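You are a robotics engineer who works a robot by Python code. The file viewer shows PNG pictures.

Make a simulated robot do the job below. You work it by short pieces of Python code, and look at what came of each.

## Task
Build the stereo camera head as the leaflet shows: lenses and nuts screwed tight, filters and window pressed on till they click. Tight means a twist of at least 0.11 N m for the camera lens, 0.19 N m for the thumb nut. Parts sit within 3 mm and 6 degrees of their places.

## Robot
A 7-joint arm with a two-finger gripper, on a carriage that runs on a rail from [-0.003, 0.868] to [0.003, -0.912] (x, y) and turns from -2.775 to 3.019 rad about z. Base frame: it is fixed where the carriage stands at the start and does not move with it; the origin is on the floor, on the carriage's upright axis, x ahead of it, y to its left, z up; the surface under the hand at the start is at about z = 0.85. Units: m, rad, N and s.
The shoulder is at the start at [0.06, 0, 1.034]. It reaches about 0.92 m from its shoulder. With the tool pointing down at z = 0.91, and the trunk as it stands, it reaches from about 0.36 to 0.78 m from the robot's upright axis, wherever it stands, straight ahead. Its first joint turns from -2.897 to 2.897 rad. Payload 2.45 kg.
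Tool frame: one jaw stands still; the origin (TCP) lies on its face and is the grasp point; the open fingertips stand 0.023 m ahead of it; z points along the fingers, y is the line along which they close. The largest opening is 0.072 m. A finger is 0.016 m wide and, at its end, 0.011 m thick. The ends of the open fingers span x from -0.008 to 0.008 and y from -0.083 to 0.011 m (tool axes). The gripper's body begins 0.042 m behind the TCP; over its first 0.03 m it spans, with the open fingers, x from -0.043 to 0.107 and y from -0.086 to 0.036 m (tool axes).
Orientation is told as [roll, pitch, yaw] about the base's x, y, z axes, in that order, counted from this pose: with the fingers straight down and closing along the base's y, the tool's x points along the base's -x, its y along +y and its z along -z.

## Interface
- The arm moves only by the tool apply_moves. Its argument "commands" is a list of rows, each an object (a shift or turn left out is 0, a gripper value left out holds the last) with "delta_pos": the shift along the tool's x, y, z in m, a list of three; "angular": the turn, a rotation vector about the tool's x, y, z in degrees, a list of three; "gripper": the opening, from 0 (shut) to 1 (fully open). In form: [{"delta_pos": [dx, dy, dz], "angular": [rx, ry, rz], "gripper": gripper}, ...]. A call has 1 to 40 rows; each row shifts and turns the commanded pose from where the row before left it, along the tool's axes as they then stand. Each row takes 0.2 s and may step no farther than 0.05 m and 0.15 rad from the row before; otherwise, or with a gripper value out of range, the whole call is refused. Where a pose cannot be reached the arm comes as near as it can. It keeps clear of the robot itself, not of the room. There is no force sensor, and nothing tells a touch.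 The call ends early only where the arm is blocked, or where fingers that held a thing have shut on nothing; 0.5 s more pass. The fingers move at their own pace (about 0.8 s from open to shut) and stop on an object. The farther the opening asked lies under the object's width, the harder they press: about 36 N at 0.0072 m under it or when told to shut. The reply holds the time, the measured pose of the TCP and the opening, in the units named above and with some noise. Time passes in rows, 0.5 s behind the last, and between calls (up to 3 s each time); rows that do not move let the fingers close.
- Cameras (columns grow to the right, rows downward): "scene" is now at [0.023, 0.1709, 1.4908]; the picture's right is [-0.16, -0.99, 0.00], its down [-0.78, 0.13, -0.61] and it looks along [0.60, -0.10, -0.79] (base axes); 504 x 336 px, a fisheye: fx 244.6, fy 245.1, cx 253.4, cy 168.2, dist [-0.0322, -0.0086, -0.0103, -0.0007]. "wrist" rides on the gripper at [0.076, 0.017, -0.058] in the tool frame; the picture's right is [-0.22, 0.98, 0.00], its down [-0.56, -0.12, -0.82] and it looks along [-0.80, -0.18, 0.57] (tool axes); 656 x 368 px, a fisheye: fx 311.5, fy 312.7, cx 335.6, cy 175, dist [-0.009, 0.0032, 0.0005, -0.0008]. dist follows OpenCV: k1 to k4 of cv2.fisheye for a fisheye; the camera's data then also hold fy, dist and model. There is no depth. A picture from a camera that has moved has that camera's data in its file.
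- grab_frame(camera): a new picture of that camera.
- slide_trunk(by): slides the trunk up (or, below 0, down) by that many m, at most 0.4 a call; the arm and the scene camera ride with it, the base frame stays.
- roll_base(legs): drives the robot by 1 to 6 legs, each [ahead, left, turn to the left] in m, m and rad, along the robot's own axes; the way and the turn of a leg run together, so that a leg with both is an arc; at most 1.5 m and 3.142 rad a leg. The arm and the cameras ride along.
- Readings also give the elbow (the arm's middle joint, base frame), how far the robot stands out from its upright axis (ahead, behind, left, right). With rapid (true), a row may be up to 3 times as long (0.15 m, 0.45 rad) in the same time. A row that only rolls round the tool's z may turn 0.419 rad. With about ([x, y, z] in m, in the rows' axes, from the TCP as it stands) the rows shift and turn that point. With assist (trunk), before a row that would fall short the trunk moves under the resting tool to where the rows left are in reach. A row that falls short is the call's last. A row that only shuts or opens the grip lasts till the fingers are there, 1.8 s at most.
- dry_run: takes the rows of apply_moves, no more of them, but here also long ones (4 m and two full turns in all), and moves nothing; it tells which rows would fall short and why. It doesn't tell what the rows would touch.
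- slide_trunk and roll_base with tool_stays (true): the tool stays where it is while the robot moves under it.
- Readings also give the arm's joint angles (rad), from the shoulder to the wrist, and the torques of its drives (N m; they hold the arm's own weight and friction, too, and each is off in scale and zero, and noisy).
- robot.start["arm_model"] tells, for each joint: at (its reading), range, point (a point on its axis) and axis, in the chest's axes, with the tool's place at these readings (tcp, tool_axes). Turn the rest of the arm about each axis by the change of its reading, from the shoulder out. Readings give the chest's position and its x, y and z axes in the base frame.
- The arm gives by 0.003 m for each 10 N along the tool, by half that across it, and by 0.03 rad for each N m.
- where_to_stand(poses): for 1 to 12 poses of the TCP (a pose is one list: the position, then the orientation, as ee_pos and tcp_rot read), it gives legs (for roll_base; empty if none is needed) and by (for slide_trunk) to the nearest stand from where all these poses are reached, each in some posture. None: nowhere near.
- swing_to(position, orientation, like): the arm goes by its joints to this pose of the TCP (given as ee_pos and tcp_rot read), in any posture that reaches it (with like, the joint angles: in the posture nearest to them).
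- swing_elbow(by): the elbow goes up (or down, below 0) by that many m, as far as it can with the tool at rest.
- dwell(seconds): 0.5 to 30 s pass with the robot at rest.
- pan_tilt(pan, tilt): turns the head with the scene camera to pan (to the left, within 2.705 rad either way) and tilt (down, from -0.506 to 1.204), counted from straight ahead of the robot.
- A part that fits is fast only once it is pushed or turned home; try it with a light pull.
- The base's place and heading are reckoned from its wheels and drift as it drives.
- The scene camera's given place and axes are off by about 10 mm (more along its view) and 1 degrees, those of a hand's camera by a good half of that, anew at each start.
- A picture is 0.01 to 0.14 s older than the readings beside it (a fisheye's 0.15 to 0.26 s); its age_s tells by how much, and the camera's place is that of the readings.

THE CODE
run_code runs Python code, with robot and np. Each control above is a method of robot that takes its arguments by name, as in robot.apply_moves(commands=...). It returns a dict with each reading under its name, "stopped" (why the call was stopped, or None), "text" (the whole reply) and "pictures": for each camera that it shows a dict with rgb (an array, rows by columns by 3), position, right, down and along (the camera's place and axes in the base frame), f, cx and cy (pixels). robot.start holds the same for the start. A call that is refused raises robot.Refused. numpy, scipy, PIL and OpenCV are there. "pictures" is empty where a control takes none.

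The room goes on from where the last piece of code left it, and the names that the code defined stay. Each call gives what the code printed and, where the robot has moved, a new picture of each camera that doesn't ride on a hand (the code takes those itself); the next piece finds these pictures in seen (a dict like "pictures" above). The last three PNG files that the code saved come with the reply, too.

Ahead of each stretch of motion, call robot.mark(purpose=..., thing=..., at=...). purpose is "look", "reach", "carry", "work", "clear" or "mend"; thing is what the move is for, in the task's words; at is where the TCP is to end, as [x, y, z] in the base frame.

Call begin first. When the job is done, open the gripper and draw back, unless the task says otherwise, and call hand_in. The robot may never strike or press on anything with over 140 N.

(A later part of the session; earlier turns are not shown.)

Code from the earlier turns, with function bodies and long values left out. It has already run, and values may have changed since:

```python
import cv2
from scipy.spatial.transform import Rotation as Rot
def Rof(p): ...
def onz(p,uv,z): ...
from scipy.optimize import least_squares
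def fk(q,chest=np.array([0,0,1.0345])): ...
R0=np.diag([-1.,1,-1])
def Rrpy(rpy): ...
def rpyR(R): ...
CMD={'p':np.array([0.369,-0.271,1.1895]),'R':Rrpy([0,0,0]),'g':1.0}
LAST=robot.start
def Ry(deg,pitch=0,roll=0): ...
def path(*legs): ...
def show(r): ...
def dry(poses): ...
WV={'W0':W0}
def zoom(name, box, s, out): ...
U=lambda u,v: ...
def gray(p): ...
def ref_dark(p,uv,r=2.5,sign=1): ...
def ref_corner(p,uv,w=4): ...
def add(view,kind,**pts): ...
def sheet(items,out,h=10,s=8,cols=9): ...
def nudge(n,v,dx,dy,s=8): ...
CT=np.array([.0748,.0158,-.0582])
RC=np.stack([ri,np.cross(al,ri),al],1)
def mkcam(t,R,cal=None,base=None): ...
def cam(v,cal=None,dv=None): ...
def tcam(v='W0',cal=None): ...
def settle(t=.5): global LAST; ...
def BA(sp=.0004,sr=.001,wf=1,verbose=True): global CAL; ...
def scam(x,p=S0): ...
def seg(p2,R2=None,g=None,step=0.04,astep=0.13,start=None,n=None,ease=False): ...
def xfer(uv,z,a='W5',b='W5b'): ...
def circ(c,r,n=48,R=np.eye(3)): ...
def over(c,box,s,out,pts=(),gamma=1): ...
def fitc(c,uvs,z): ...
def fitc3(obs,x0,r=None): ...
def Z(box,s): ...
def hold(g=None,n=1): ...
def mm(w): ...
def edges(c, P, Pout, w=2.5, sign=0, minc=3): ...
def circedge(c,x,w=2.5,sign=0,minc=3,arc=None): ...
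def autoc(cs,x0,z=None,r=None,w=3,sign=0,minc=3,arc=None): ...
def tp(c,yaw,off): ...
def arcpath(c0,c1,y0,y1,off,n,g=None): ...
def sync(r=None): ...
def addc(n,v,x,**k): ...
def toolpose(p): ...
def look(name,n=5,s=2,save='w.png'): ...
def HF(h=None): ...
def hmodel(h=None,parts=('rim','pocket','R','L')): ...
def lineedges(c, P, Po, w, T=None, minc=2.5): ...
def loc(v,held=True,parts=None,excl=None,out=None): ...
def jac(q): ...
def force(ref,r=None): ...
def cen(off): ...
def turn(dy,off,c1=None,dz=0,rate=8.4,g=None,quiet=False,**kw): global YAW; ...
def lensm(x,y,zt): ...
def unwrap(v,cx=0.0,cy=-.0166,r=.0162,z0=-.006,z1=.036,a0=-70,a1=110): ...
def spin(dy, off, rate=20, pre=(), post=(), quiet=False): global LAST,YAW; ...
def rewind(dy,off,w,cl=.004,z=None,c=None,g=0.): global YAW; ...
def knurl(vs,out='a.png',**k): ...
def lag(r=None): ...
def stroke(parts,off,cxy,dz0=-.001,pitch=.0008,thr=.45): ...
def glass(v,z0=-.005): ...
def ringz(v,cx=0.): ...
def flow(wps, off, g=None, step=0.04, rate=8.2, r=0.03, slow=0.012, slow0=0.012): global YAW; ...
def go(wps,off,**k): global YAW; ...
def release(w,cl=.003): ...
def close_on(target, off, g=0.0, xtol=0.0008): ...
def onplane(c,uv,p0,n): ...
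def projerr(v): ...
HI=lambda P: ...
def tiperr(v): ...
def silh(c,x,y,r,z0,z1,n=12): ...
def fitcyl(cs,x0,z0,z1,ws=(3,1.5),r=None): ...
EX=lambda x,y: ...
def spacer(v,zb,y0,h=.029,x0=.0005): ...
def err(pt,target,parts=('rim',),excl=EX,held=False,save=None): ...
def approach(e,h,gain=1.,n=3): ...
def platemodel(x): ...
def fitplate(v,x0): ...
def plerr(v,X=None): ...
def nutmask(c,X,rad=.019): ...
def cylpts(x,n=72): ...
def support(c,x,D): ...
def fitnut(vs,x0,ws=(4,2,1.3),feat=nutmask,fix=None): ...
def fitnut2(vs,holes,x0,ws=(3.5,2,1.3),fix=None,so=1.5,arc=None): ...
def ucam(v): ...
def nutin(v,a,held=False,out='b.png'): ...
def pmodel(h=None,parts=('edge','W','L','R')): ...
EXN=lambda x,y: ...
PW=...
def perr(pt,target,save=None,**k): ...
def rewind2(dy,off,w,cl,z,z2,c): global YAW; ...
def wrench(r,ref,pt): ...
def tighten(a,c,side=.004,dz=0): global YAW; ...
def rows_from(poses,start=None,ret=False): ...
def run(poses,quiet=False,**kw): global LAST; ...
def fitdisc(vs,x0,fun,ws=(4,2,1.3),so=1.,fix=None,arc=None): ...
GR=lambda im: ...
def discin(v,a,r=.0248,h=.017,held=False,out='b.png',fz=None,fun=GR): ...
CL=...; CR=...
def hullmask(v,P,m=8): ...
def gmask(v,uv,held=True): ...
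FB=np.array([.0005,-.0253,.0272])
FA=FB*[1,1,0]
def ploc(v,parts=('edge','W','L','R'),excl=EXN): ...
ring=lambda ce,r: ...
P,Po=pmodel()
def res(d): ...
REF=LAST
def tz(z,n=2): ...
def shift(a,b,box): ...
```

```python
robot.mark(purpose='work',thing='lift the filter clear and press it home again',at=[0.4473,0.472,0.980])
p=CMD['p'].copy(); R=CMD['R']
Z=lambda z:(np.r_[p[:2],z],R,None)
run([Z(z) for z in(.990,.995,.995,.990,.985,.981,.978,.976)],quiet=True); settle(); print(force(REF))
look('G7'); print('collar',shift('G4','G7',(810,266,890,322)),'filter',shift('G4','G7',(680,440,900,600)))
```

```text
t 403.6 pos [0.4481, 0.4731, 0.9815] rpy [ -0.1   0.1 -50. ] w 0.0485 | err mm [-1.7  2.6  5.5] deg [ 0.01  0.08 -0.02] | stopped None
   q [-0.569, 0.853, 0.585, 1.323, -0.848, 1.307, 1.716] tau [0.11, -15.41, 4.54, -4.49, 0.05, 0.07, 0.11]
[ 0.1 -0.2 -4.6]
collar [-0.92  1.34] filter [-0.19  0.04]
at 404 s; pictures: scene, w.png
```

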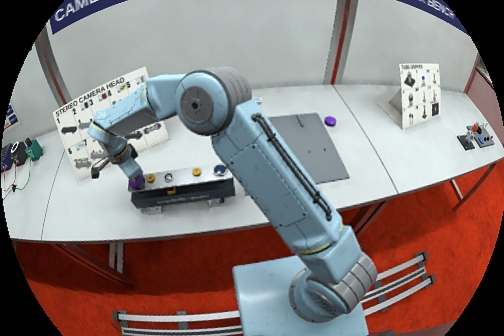

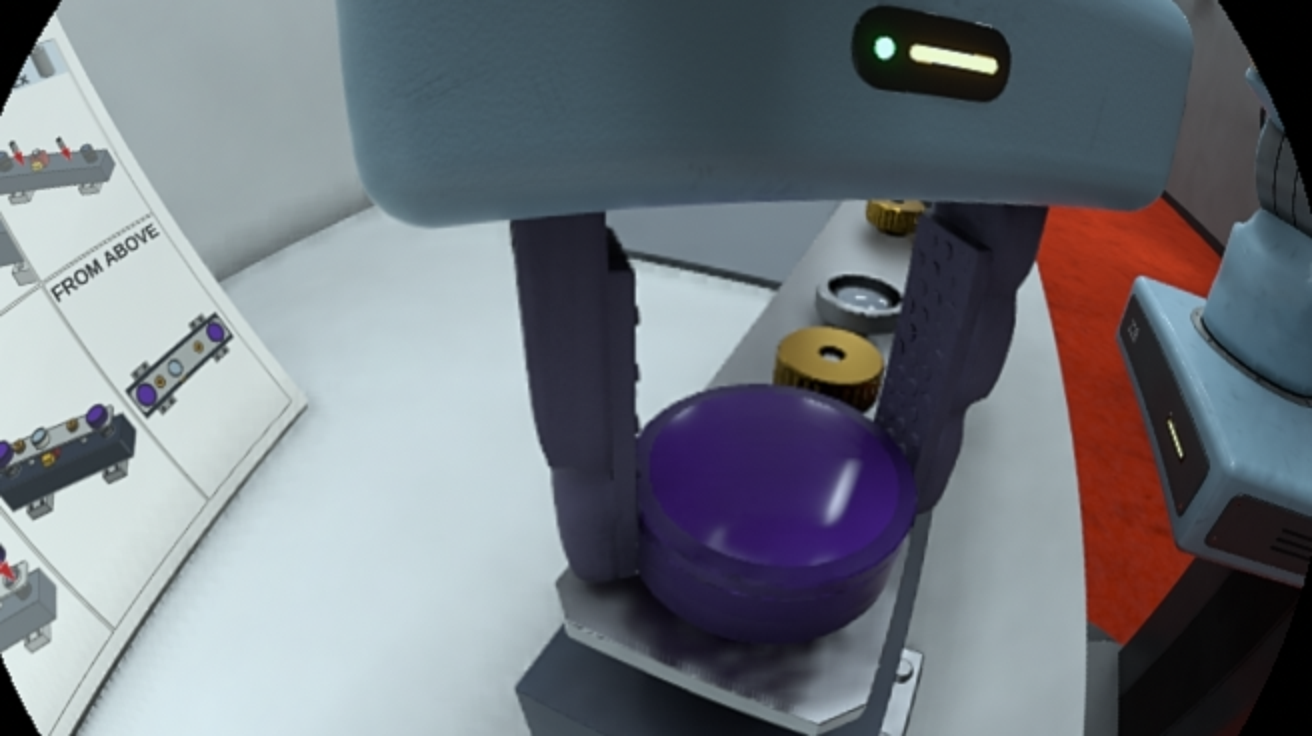

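```python
tz(.968,3)
look('G8',save=None); print('collar',shift('G4','G8',(810,266,890,322)),'filter',shift('G4','G8',(680,440,900,600)))
robot.mark(purpose='work',thing='light pull on the filter to check it',at=[0.4473,0.472,0.982])
run([Z(z) for z in(.973,.9765,.9785,.9798)],quiet=True); settle(); print(force(REF))
look('G9'); print('collar',shift('G4','G9',(810,266,890,322)),'filter',shift('G4','G9',(680,440,900,600)))
```

```text
cmd 0.968 ee [0.4475, 0.4728, 0.9799] [ -0.1   0.2 -50. ] w 0.0485 F [ -1.4  -3.1 -16.6]
collar [ 0.03 -0.22] filter [-0.13  0.01]
t 406.0 pos [0.4474, 0.4728, 0.98] rpy [  0.    0.2 -50. ] w 0.0485 | err mm [-2.4  2.3  0.2] deg [ 0.13  0.11 -0.02] | stopped None
   q [-0.569, 0.85, 0.581, 1.33, -0.843, 1.297, 1.719] tau [1.43, -19.14, 5.87, -6.46, 0.01, 0.65, 0.12]
[-1.1 -3.1  3.8]
collar [ 0.   -0.23] filter [-0.2   0.05]
at 406 s; pictures: scene, w.png
```

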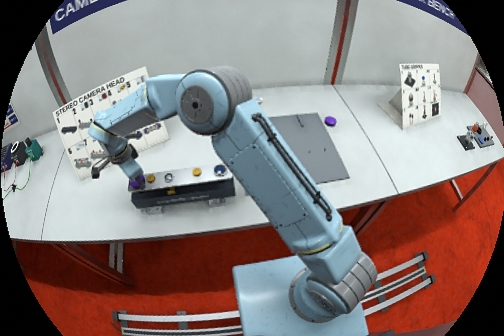

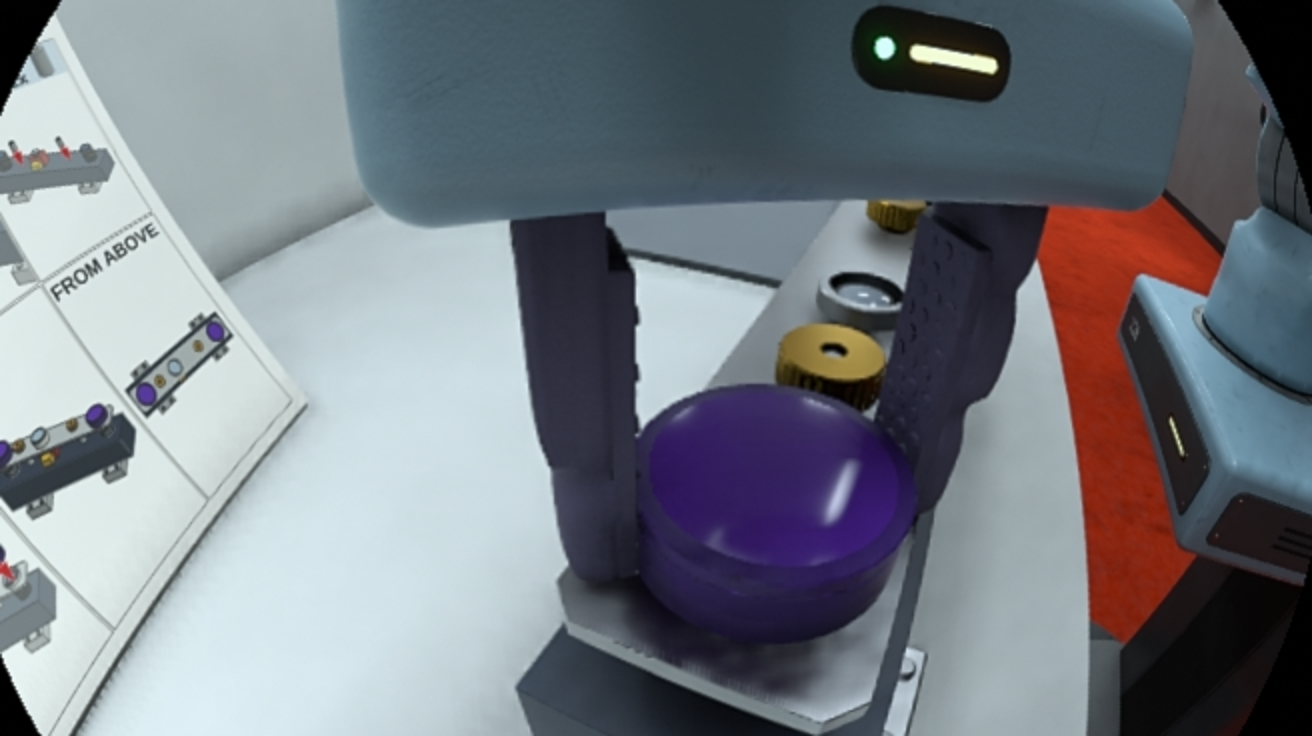

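```python
F2=np.array([.676,-.247,.867])
robot.mark(purpose='clear',thing='filter',at=[0.451,0.476,1.03])
p=CMD['p'].copy(); R=CMD['R']
p1=np.r_[p[:2],.9772]+R@[0,.0015,0]
run([(p1,R,None),(p1,R,mm(58)),(p1+R@[0,.003,0],R,None)],quiet=True); show(LAST)
look('G10')
print(FA)
c0=cen(FA)
W=[([c0[0],c0[1],1.045],-50),([.52,.12,1.045],-60),([F2[0],F2[1],.97],-70),([F2[0],F2[1],.925],-70)]
OFF2=FA+[0,-.005,0]
c0=cen(OFF2); W[0]=([c0[0],c0[1],1.045],-50)
P_=flow(W,OFF2,g=mm(62)); print(len(P_)); dry(P_)
```

```text
t 407.2 pos [0.4508, 0.4747, 0.9798] rpy [  0.    0.1 -50. ] w 0.0575 | err mm [-2.4  1.3  2.6] deg [ 0.04  0.04 -0.02] | stopped None
   q [-0.576, 0.862, 0.576, 1.306, -0.846, 1.309, 1.709] tau [-0.02, -17.52, 5.56, -6.36, 0.11, 0.09, 0.2]
[ 0.0005 -0.0253  0.    ]
23
every row is in reach
at 407 s; pictures: scene, w.png
```

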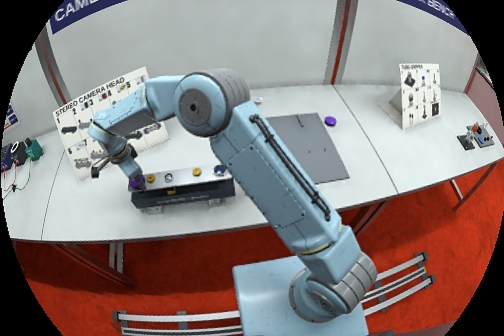

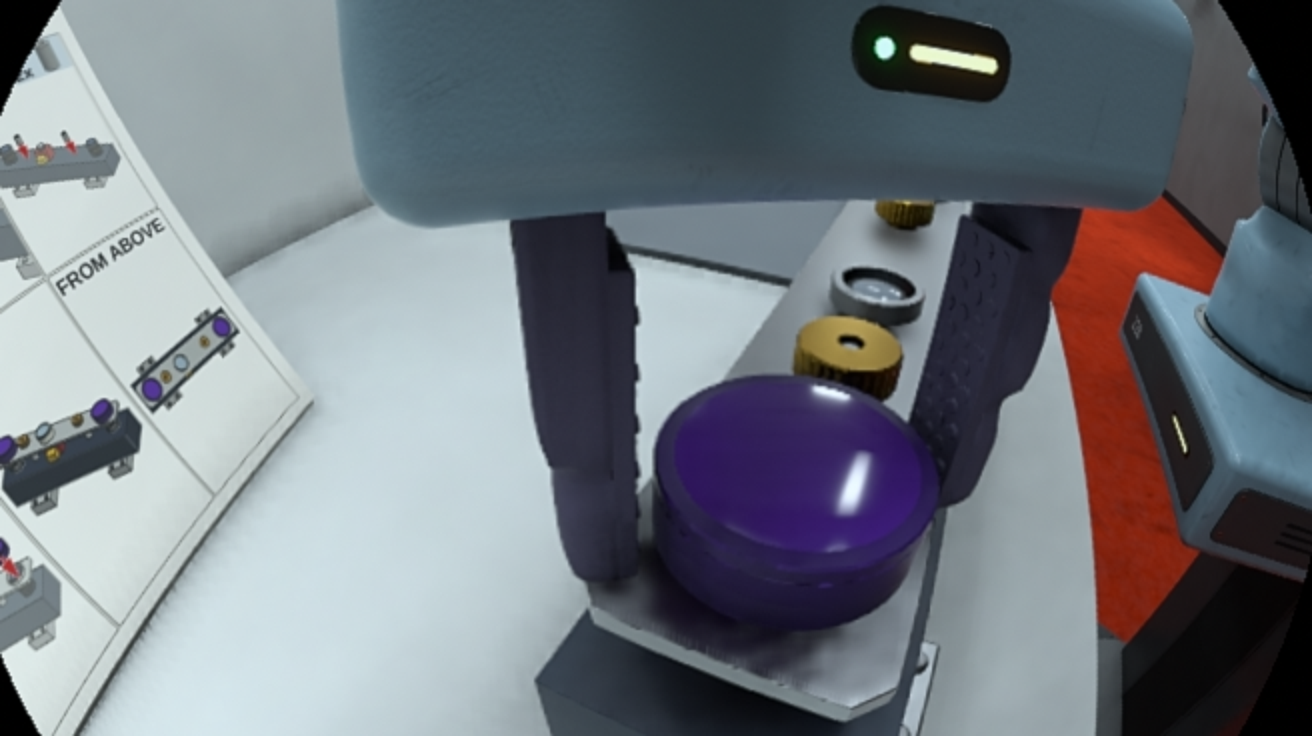

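```python
W=[([c0[0],c0[1],1.045],-50),([F2[0],F2[1],.975],-70),([F2[0],F2[1],.915],-70)]
robot.mark(purpose='reach',thing='second filter',at=list(tp([F2[0],F2[1],.877],-70,FA)[0]))
go(W,OFF2,g=mm(62),step=.048); settle()
look('H1')
```

```text
t 412.5 pos [0.7011, -0.2356, 0.9156] rpy [  0.3   0.1 -70.1] w 0.0618 | err mm [-3.5  1.5  0.6] deg [ 0.21 -0.23 -0.13] | stopped None
   q [0.531, 1.093, 0.443, 0.951, -0.815, 1.386, 0.686] tau [-0.2, -20.14, 4.18, -6.46, -0.11, 0.11, 0.12]
at 413 s; pictures: scene, w.png
```

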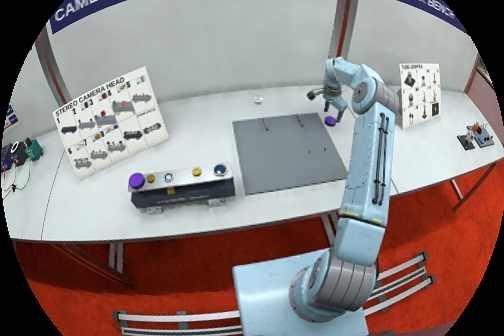

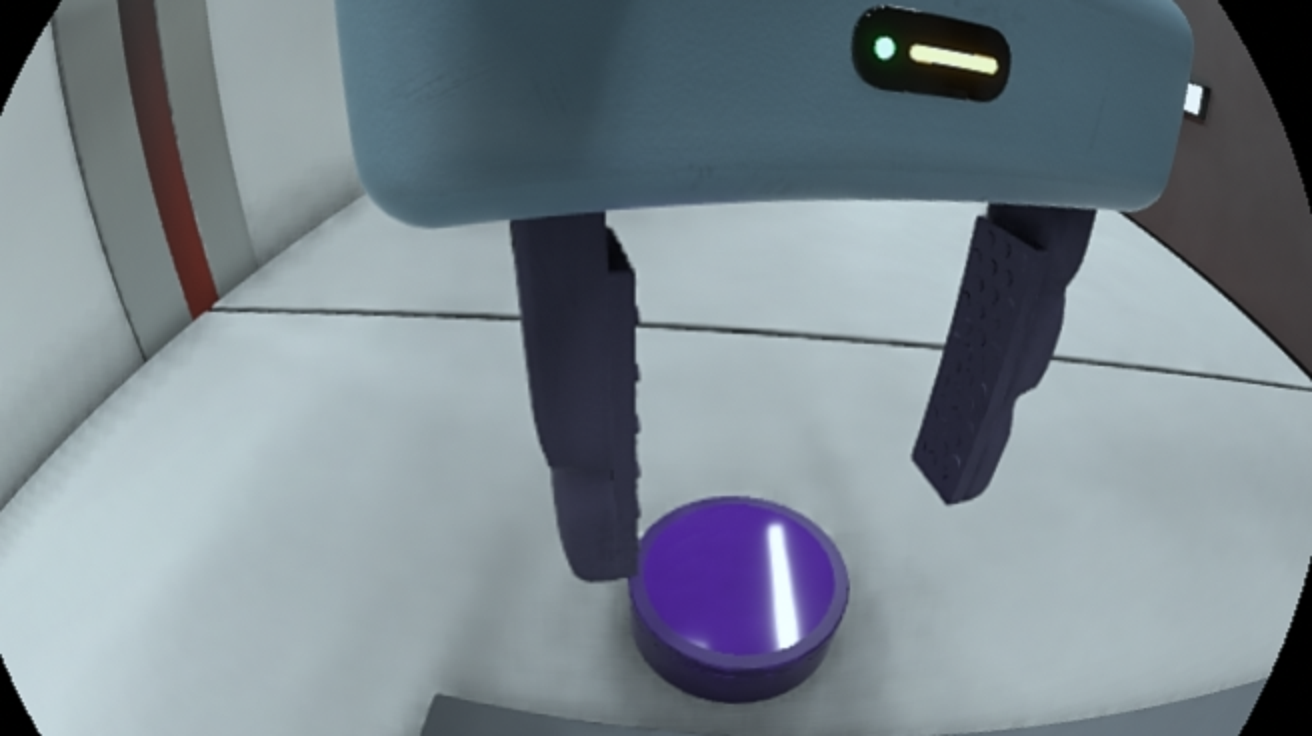

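```python
c=cam('H1'); q=onz(c,U(740,580),.867); a0=c['R'].T@(q-c['t']); print(q,a0)
uc=ucam('H1'); Nt=fitdisc([uc],[*(R0@a0),0,0,.0248,.017],GR,ws=(5,2.5,1.3),fix={5:.0248,6:.017},so=.02)
over(uc,(590,450,900,730),6,'b.png',[cylpts(Nt,32)],gamma=.8)
a1=R0@Nt[:3]; F2=c['t']+c['R']@a1; print(a1,F2)
print('mat',onz(c,U(440,696),.8563),onz(c,U(700,730),.8563),onz(c,U(1260,682),.8563))
```

```text
[ 0.67996257 -0.24850223  0.867     ] [-0.00506734 -0.02515819  0.04869334]
[ 0.0079 -0.0264 -0.0495] [0.2 0.4] [24.8 17. ] 45 0.08
[-0.00794711 -0.02636926  0.04945361] [ 0.67980626 -0.25162023  0.86623099]
mat [ 0.74018992 -0.21534042  0.8563    ] [ 0.68562245 -0.2168329   0.8563    ] [ 0.52798768 -0.21602606  0.8563    ]
at 413 s; pictures: b.png
```

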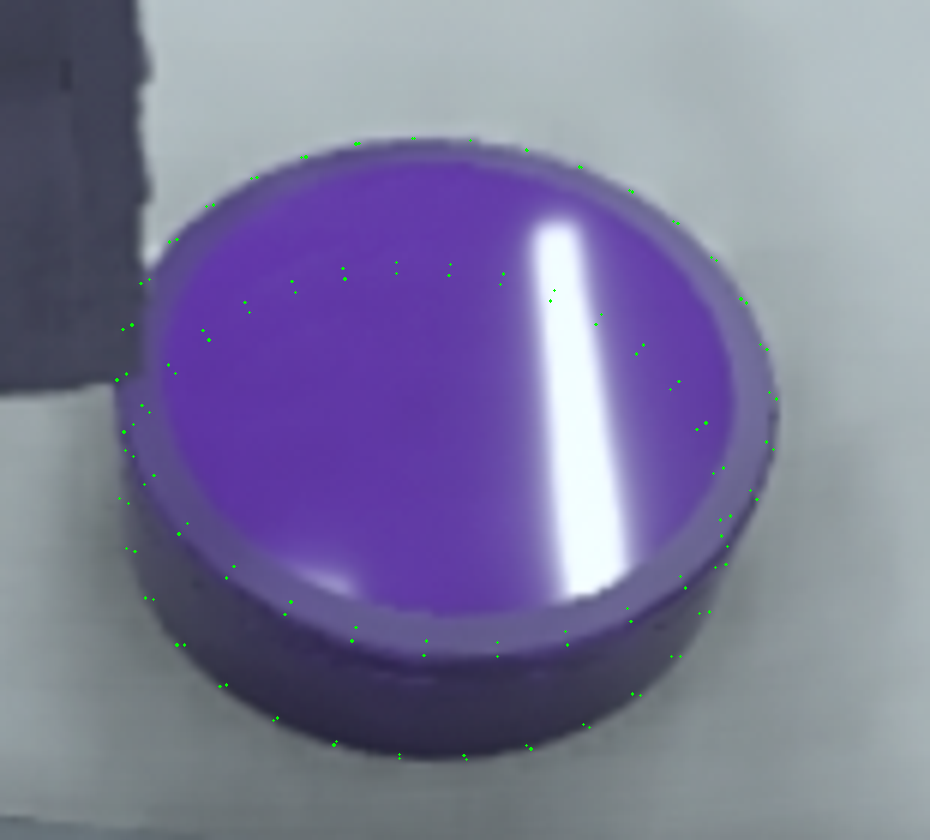

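```python
p=CMD['p'].copy(); R=CMD['R']; d=a1-np.array([0,-.0303,.0102]); print(d)
run([(p+R@[d[0]*.7,d[1]*.7,.008],R,None),(p+R@[d[0],d[1],.017],R,None),(p+R@[d[0],d[1],.029],R,None),(p+R@d,R,None)],quiet=True); settle()
look('H2'); a2,Nt=discin('H2',np.array([0,-.0303,.0102])); print(a2)
```

```text
[-0.00794711  0.00393074  0.03925361]
t 414.2 pos [0.7082, -0.2409, 0.8767] rpy [  0.3   0.1 -70.1] w 0.0618 | err mm [-2.8  2.3  1. ] deg [ 0.21 -0.23 -0.13] | stopped None
   q [0.518, 1.168, 0.428, 0.901, -0.808, 1.347, 0.688] tau [0.05, -21.0, 4.36, -6.44, -0.16, 0.09, 0.16]
[ 0.0003 -0.0312 -0.0109] [0.2 0.7] [24.8 17. ] 33 0.08
[-0.00030549 -0.03122817  0.01086626]
at 414 s; pictures: scene, w.png, b.png
```

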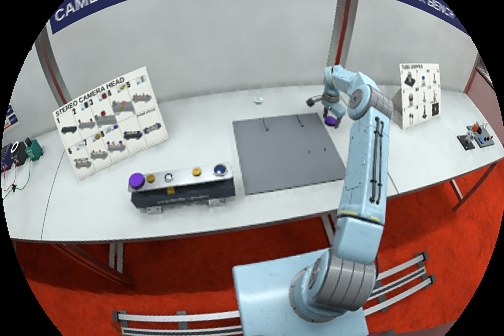

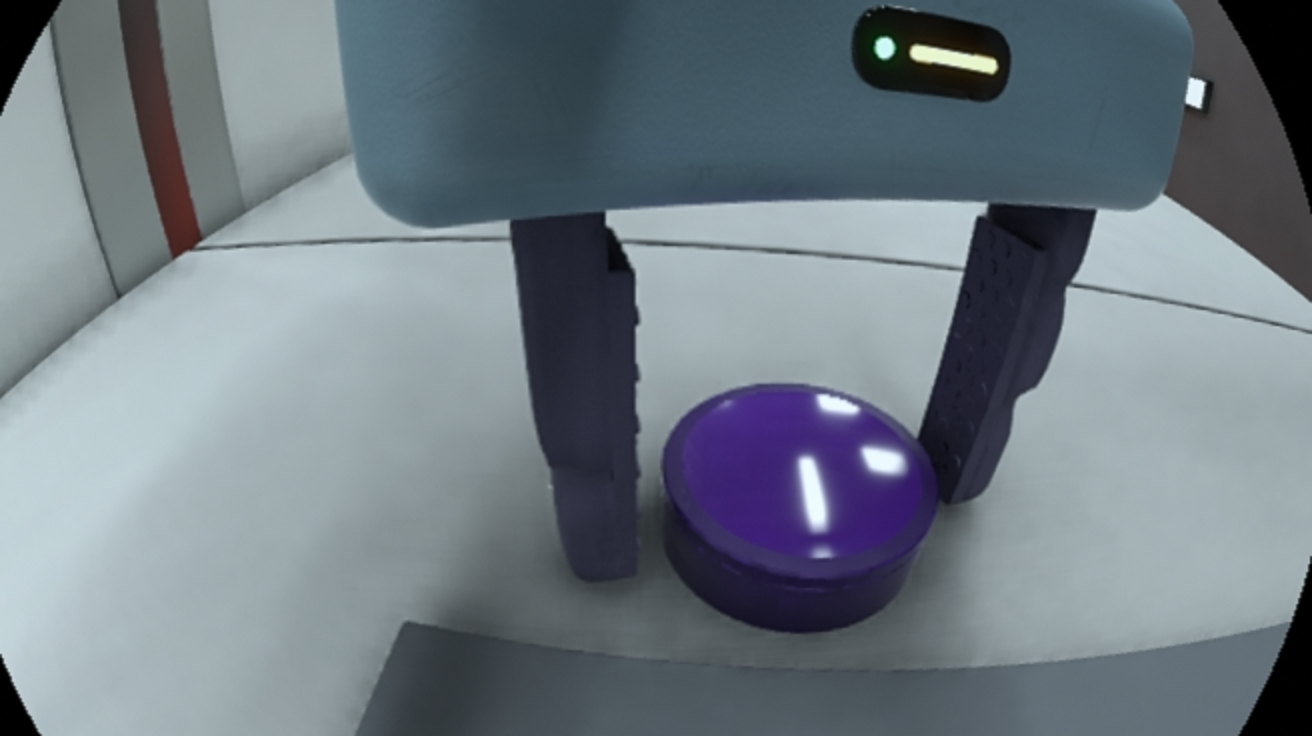

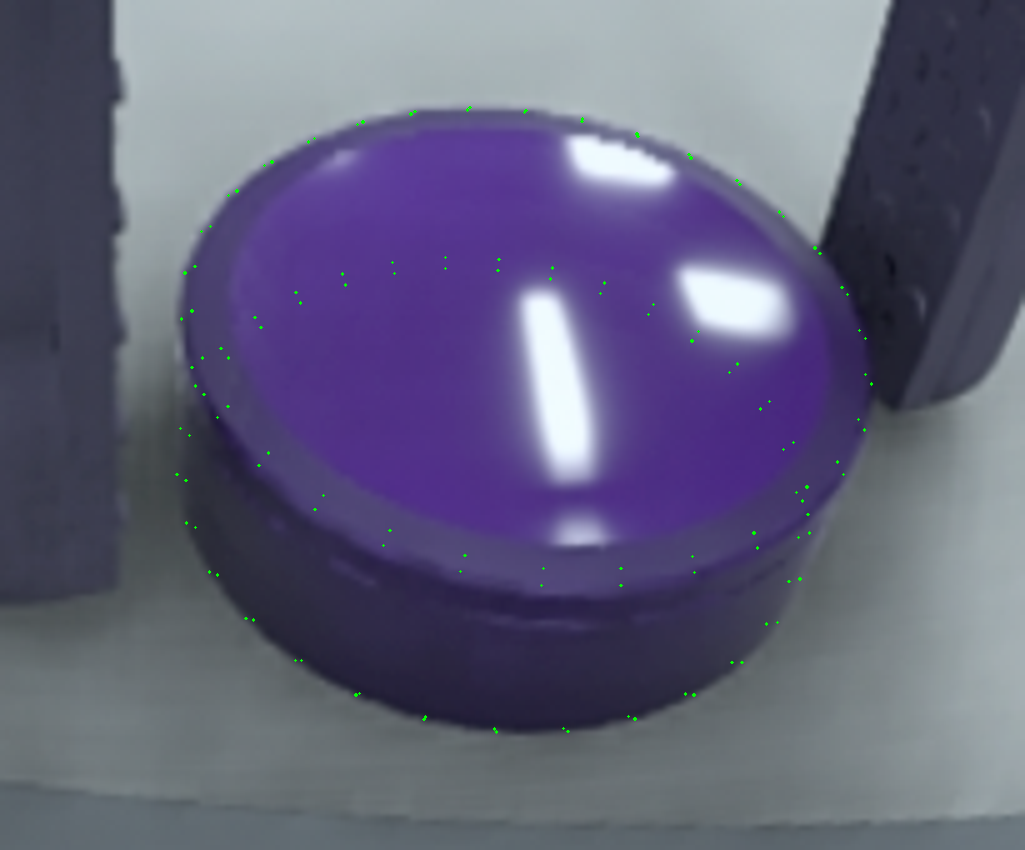

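```python
p=CMD['p'].copy(); R=CMD['R']
p1=p+R@[0,-.005,0]
run([(p1,R,None),(p1,R,0.)],quiet=True); settle()
look('H3'); a3,Nt3=discin('H3',np.array([0,-.0253,.0105])); print(a3)
a_1,_=discin('G1',np.array([0,-.0253,.0105]),out=None); print('filter 1',a_1)
```

```text
t 415.9 pos [0.7026, -0.2423, 0.8776] rpy [  0.2   0.2 -70.1] w 0.0489 | err mm [-3.7  2.6  1.9] deg [ 0.22 -0.1  -0.07] | stopped None
   q [0.529, 1.157, 0.428, 0.929, -0.803, 1.332, 0.695] tau [0.29, -20.61, 4.27, -6.33, -0.1, 0.09, 0.18]
[-0.0001 -0.0252 -0.0108] [-0.   0.3] [24.8 17. ] 33 0.1
[ 5.16502232e-05 -2.51701847e-02  1.08264197e-02]
[-0.001  -0.025  -0.0094] [0.1 0.5] [24.8 17. ] 31 0.07
filter 1 [ 0.00103293 -0.02500615  0.00936212]
at 416 s; pictures: scene, w.png, b.png
```

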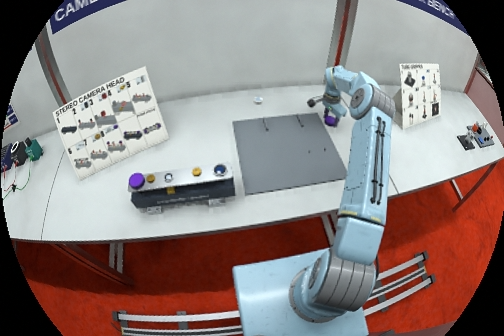

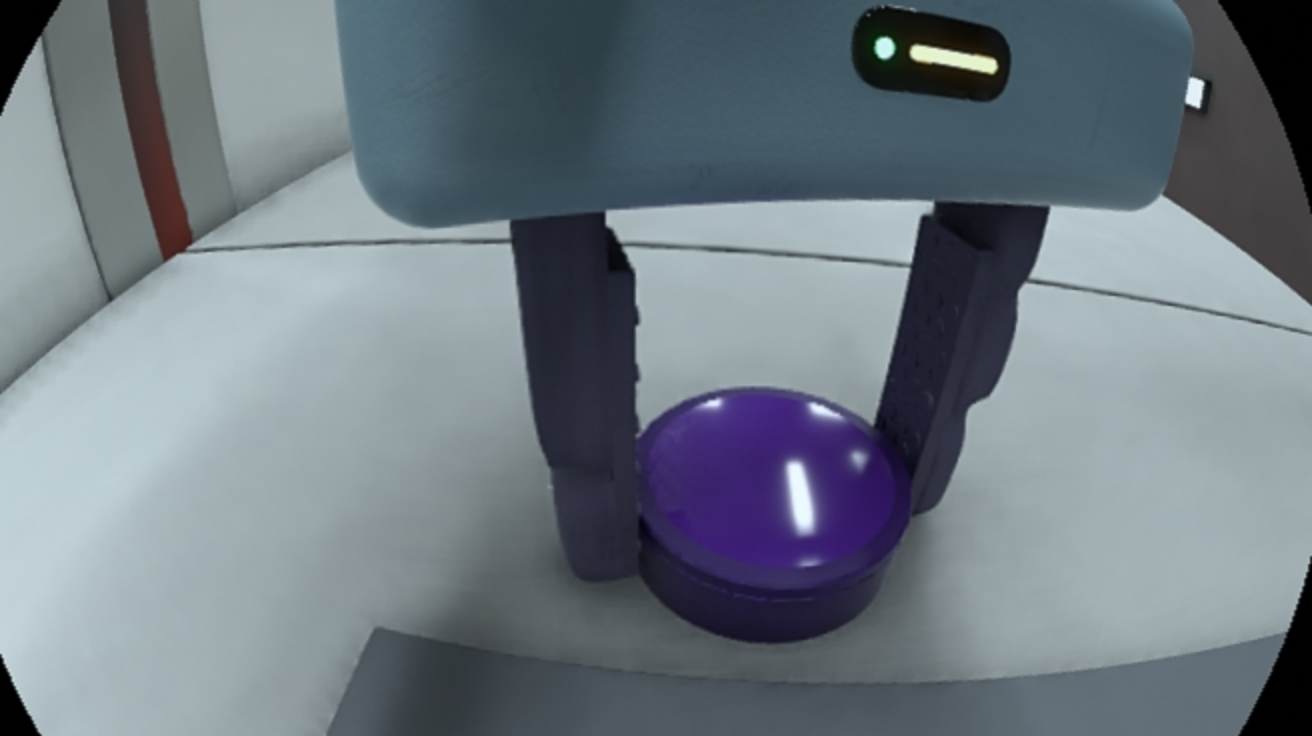

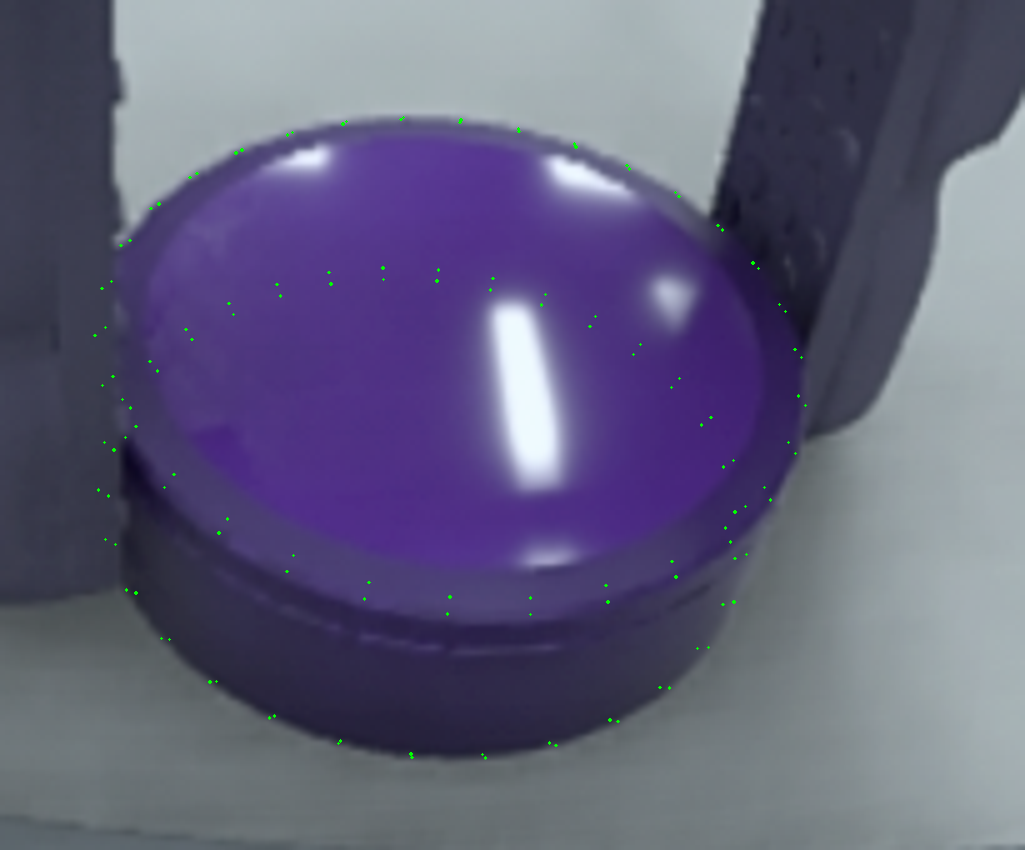

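```python
FB2=np.array([0,-.0252,.0278]); FA2=FB2*[1,1,0]; EXF2=hullmask('H3',cylpts(Nt3))
robot.mark(purpose='carry',thing='second filter onto the right collar',at=list(tp([CR[0],CR[1],.981],0,FA2)[0]))
c0=cen(FA2); T=CR[:2]+[.0015,-.001]
go([([c0[0],c0[1],.95],-70),([.50,.09,1.04],-15),([*T,1.04],0),([*T,.997],0)],FA2,step=.048,slow=.008); settle()
look('H4'); a4,Nt4=discin('H4',a3,out=None); print(a4)
c=cam('H4'); fb=c['t']+c['R']@FB2; print((fb-CR)*1e3)
f=over(c,(440,380,1060,736),4.4,'a.png',[ring([*CR[:2],PW[3]],.0205),ring(fb,.02485),P],gamma=.7)
```

```text
t 420.3 pos [0.4279, 0.2326, 1.0] rpy [-0.2 -0.1  0.2] w 0.0489 | err mm [-3.   0.3  3. ] deg [-0.23 -0.06  0.17] | stopped None
   q [0.087, 0.529, 0.869, 2.014, -0.808, 0.988, 0.827] tau [-0.34, -10.95, 5.2, -5.0, -0.08, 0.13, 0.16]
[-0.0004 -0.0248 -0.0119] [-1.7 -3.2] [24.8 17. ] 33 0.43
[ 0.00040943 -0.02477749  0.01185822]
[-1.34953792  0.40447946 11.87556435]
at 420 s; pictures: scene, w.png, a.png
```

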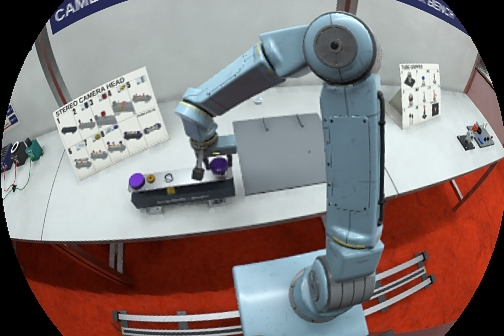

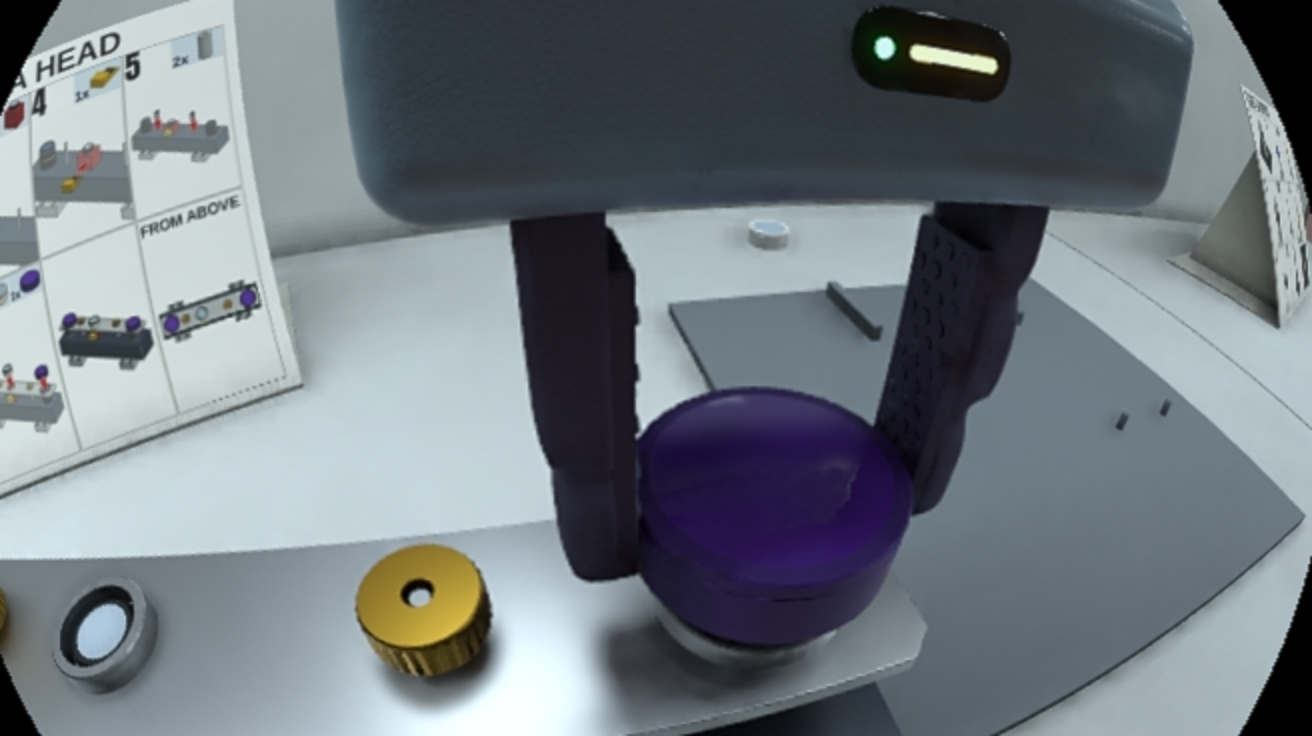

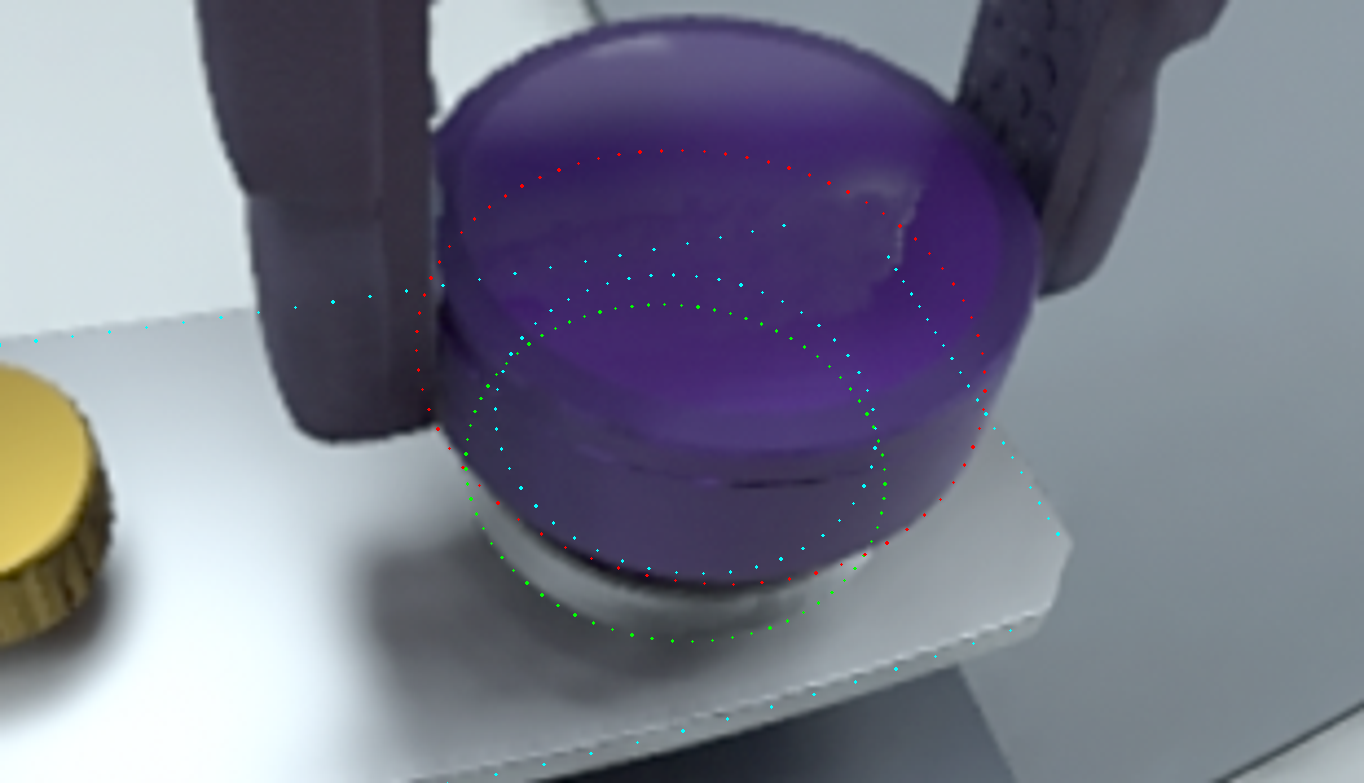

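```python
print('filter shift',shift('H3','H4',(660,560,880,645)))
nr=[f(*q) for q in [(420,777),(560,748),(700,713),(850,671),(1030,612)]]
fr=[f(*q) for q in [(5,338),(120,324),(250,307)]]
en=[f(*q) for q in [(1000,432),(1035,485),(1070,541)]]
cb=[f(*q) for q in [(520,575),(580,618),(690,640),(790,618),(850,575)]]
def res(d):
    c=cam('H4',dv=np.r_[d[:3],0,0,0]); r=[]
    for u in cb: r.append((np.linalg.norm(onz(c,u,PW[3])[:2]-CR[:2])-.0205)*.3)
    for u in en: r.append(onz(c,u,PW[3])[1]-(PW[1]-.1578))
    for u in fr: q=onz(c,u,PW[3]); r.append((q[0]+(q[1]-PW[1])*PW[2]-PW[0]-.028))
    for u in nr: q=onz(c,u,PW[3]); r.append(q[0]+(q[1]-PW[1])*PW[2]-PW[0]+.028)
    r.append(d[2]*.5)
    return np.array(r)*1e3
s=least_squares(res,[0,0,0],x_scale=1e-3)
print(s.x*1e3, s.fun.round(1)); e=fb+s.x[:3]-CR; print('err',e*1e3)
c=cam('H4',dv=np.r_[s.x,0,0,0])
f2=over(c,(0,500,660,736),4.2,'b.png',[P],gamma=.8)
f3=over(c,(600,540,960,736),7,'a.png',[ring([*CR[:2],PW[3]],.0205),ring(CR,.0205),P],gamma=.7)
```

```text
filter shift [-2.7   1.46]
[-1.11009518  0.66168545  0.09488828] [ 0.3  0.4  0.3  0.2  0.2  0.2 -0.1 -0.3 -0.1 -0.  -0.   0.   0.1  0.2
  0.1  0.   0. ]
err [-2.45963309  1.06616491 11.97045263]
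at 420 s; pictures: b.png, a.png
```

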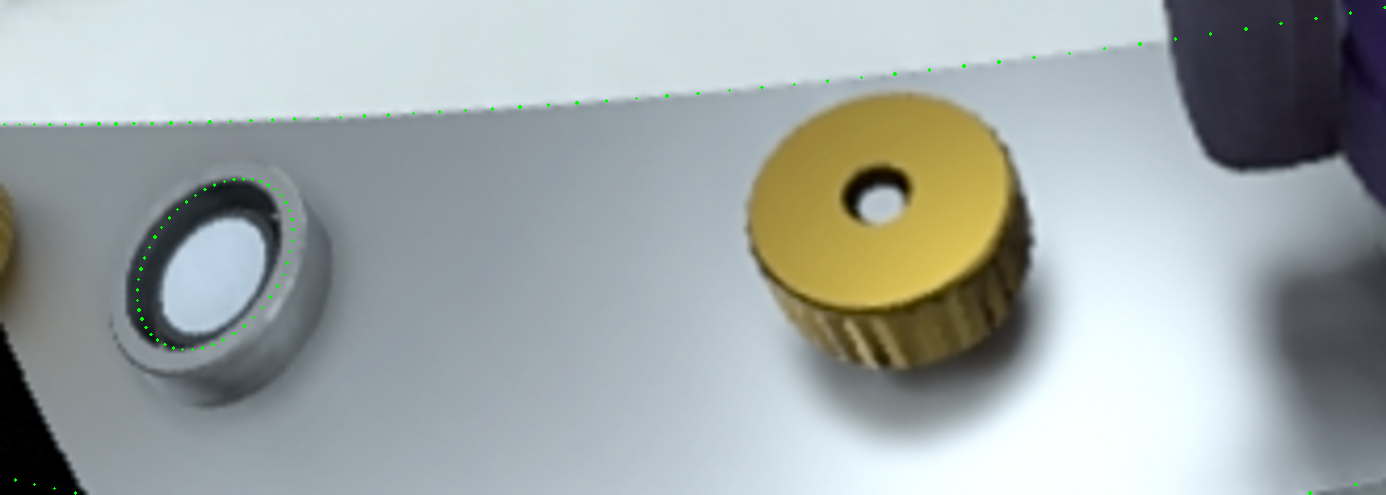

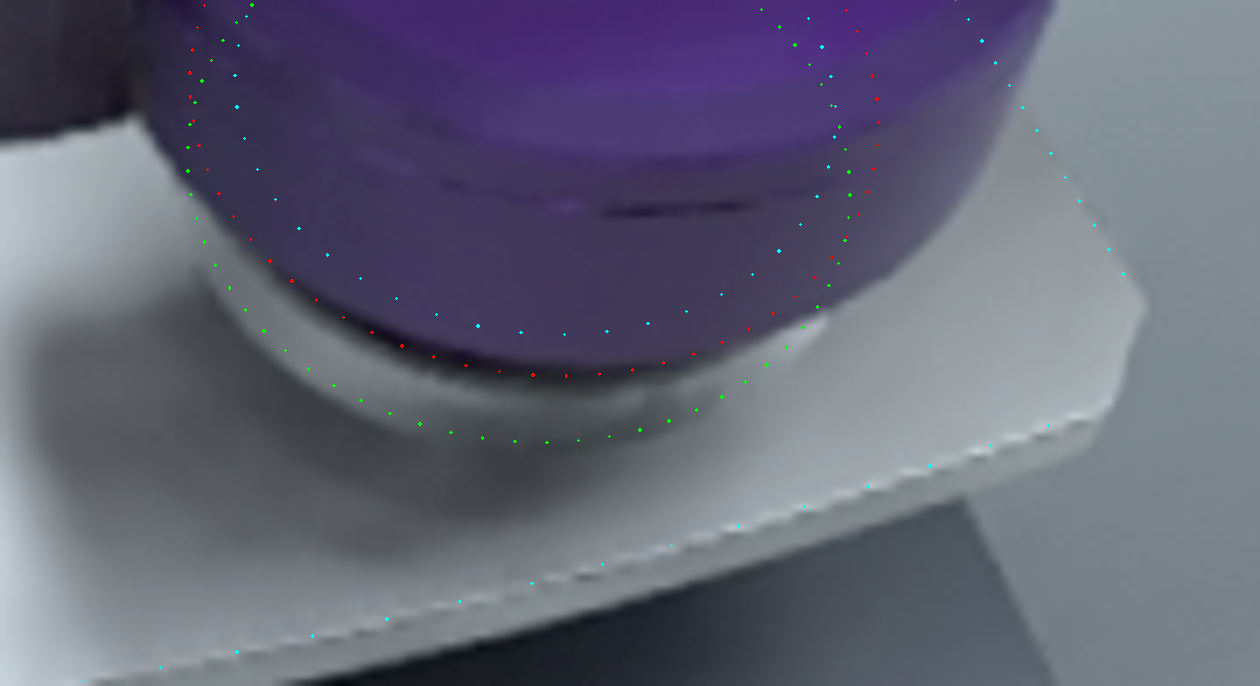

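```python
approach(np.array([-.0021,.0009,.012]),.003)
look('H5',save=None); c=cam('H5'); fb=c['t']+c['R']@FB2; print((fb-CR)*1e3)
f=over(c,(440,380,1060,736),4.4,'a.png',[ring([*CR[:2],PW[3]],.0205),ring(fb,.02485),P],gamma=.7)
```

```text
t 421.8 pos [0.431, 0.2334, 0.9913] rpy [-0.2 -0.1  0.2] w 0.0489 | err mm [-2.   2.   3.3] deg [-0.23 -0.06  0.17] | stopped None
   q [0.075, 0.548, 0.85, 2.016, -0.82, 0.967, 0.845] tau [0.33, -11.98, 5.5, -5.51, -0.11, 0.11, 0.16]
[1.29554857 0.5604788  2.63801736]
at 422 s; pictures: scene, a.png
```

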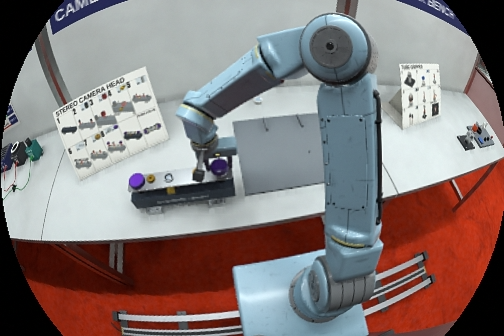

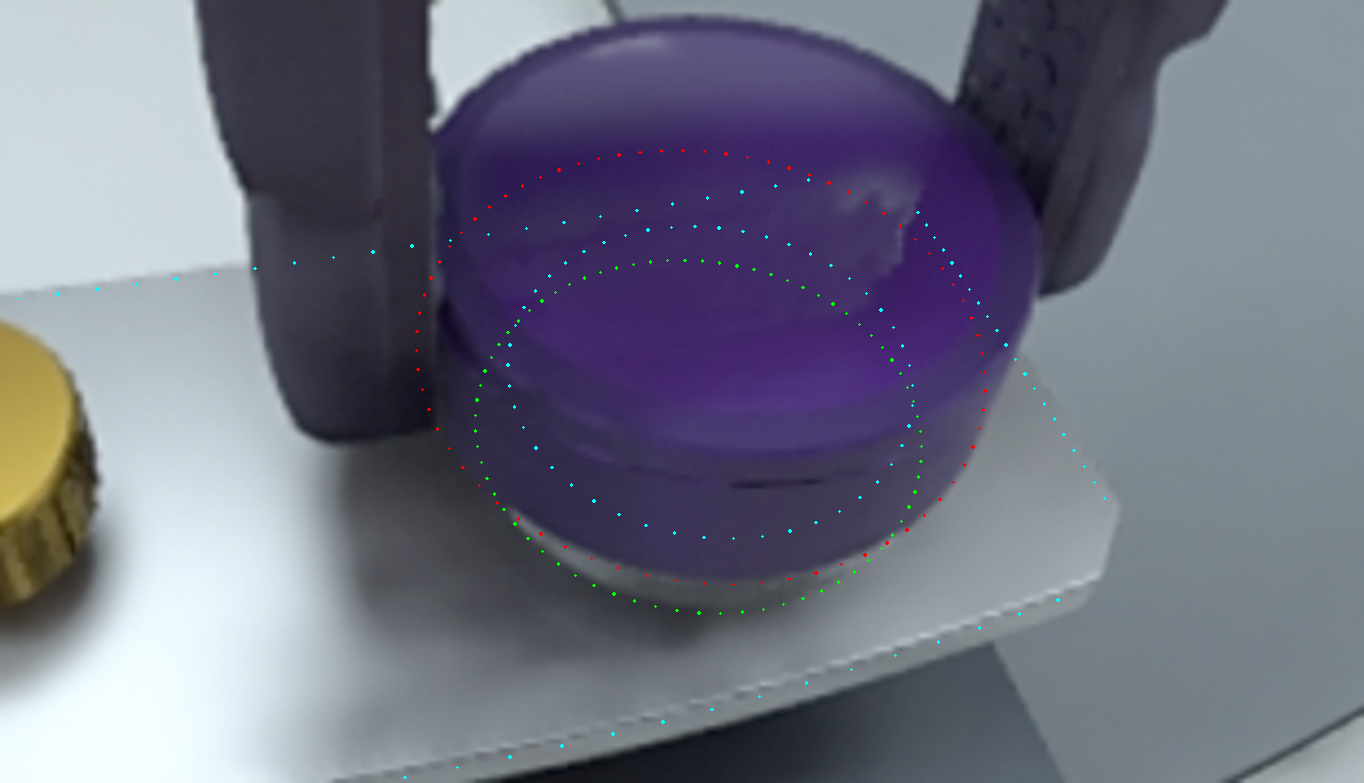

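```python
REF=LAST
p=CMD['p']+[-.0003,-.0015,0]; R=CMD['R']; z0=p[2]
run([Z(z0-.001),Z(z0-.003),Z(z0-.006),Z(z0-.009),Z(z0-.011)],quiet=True); settle(); print(force(REF))
look('H6'); c=cam('H6',dv=np.r_[-.0011,.001,0,0,0,0]); fb=c['t']+c['R']@FB2; print((fb-CR)*1e3)
f=over(c,(440,380,1060,736),4.4,'a.png',[ring([*CR[:2],PW[3]],.0205),ring(fb,.02485),P],gamma=.7)
```

```text
t 423.6 pos [0.4296, 0.2332, 0.9811] rpy [ 0.   0.1 -0.1] w 0.0489 | err mm [-3.1  3.3  4.1] deg [ 0.    0.06 -0.06] | stopped None
   q [0.068, 0.562, 0.836, 2.03, -0.826, 0.937, 0.866] tau [1.07, -9.15, 1.89, -4.38, -0.89, -0.18, 0.12]
[  5.1  -2.2 -10.9]
[-0.3257441   0.64984679 -7.57703   ]
at 424 s; pictures: scene, w.png, a.png
```

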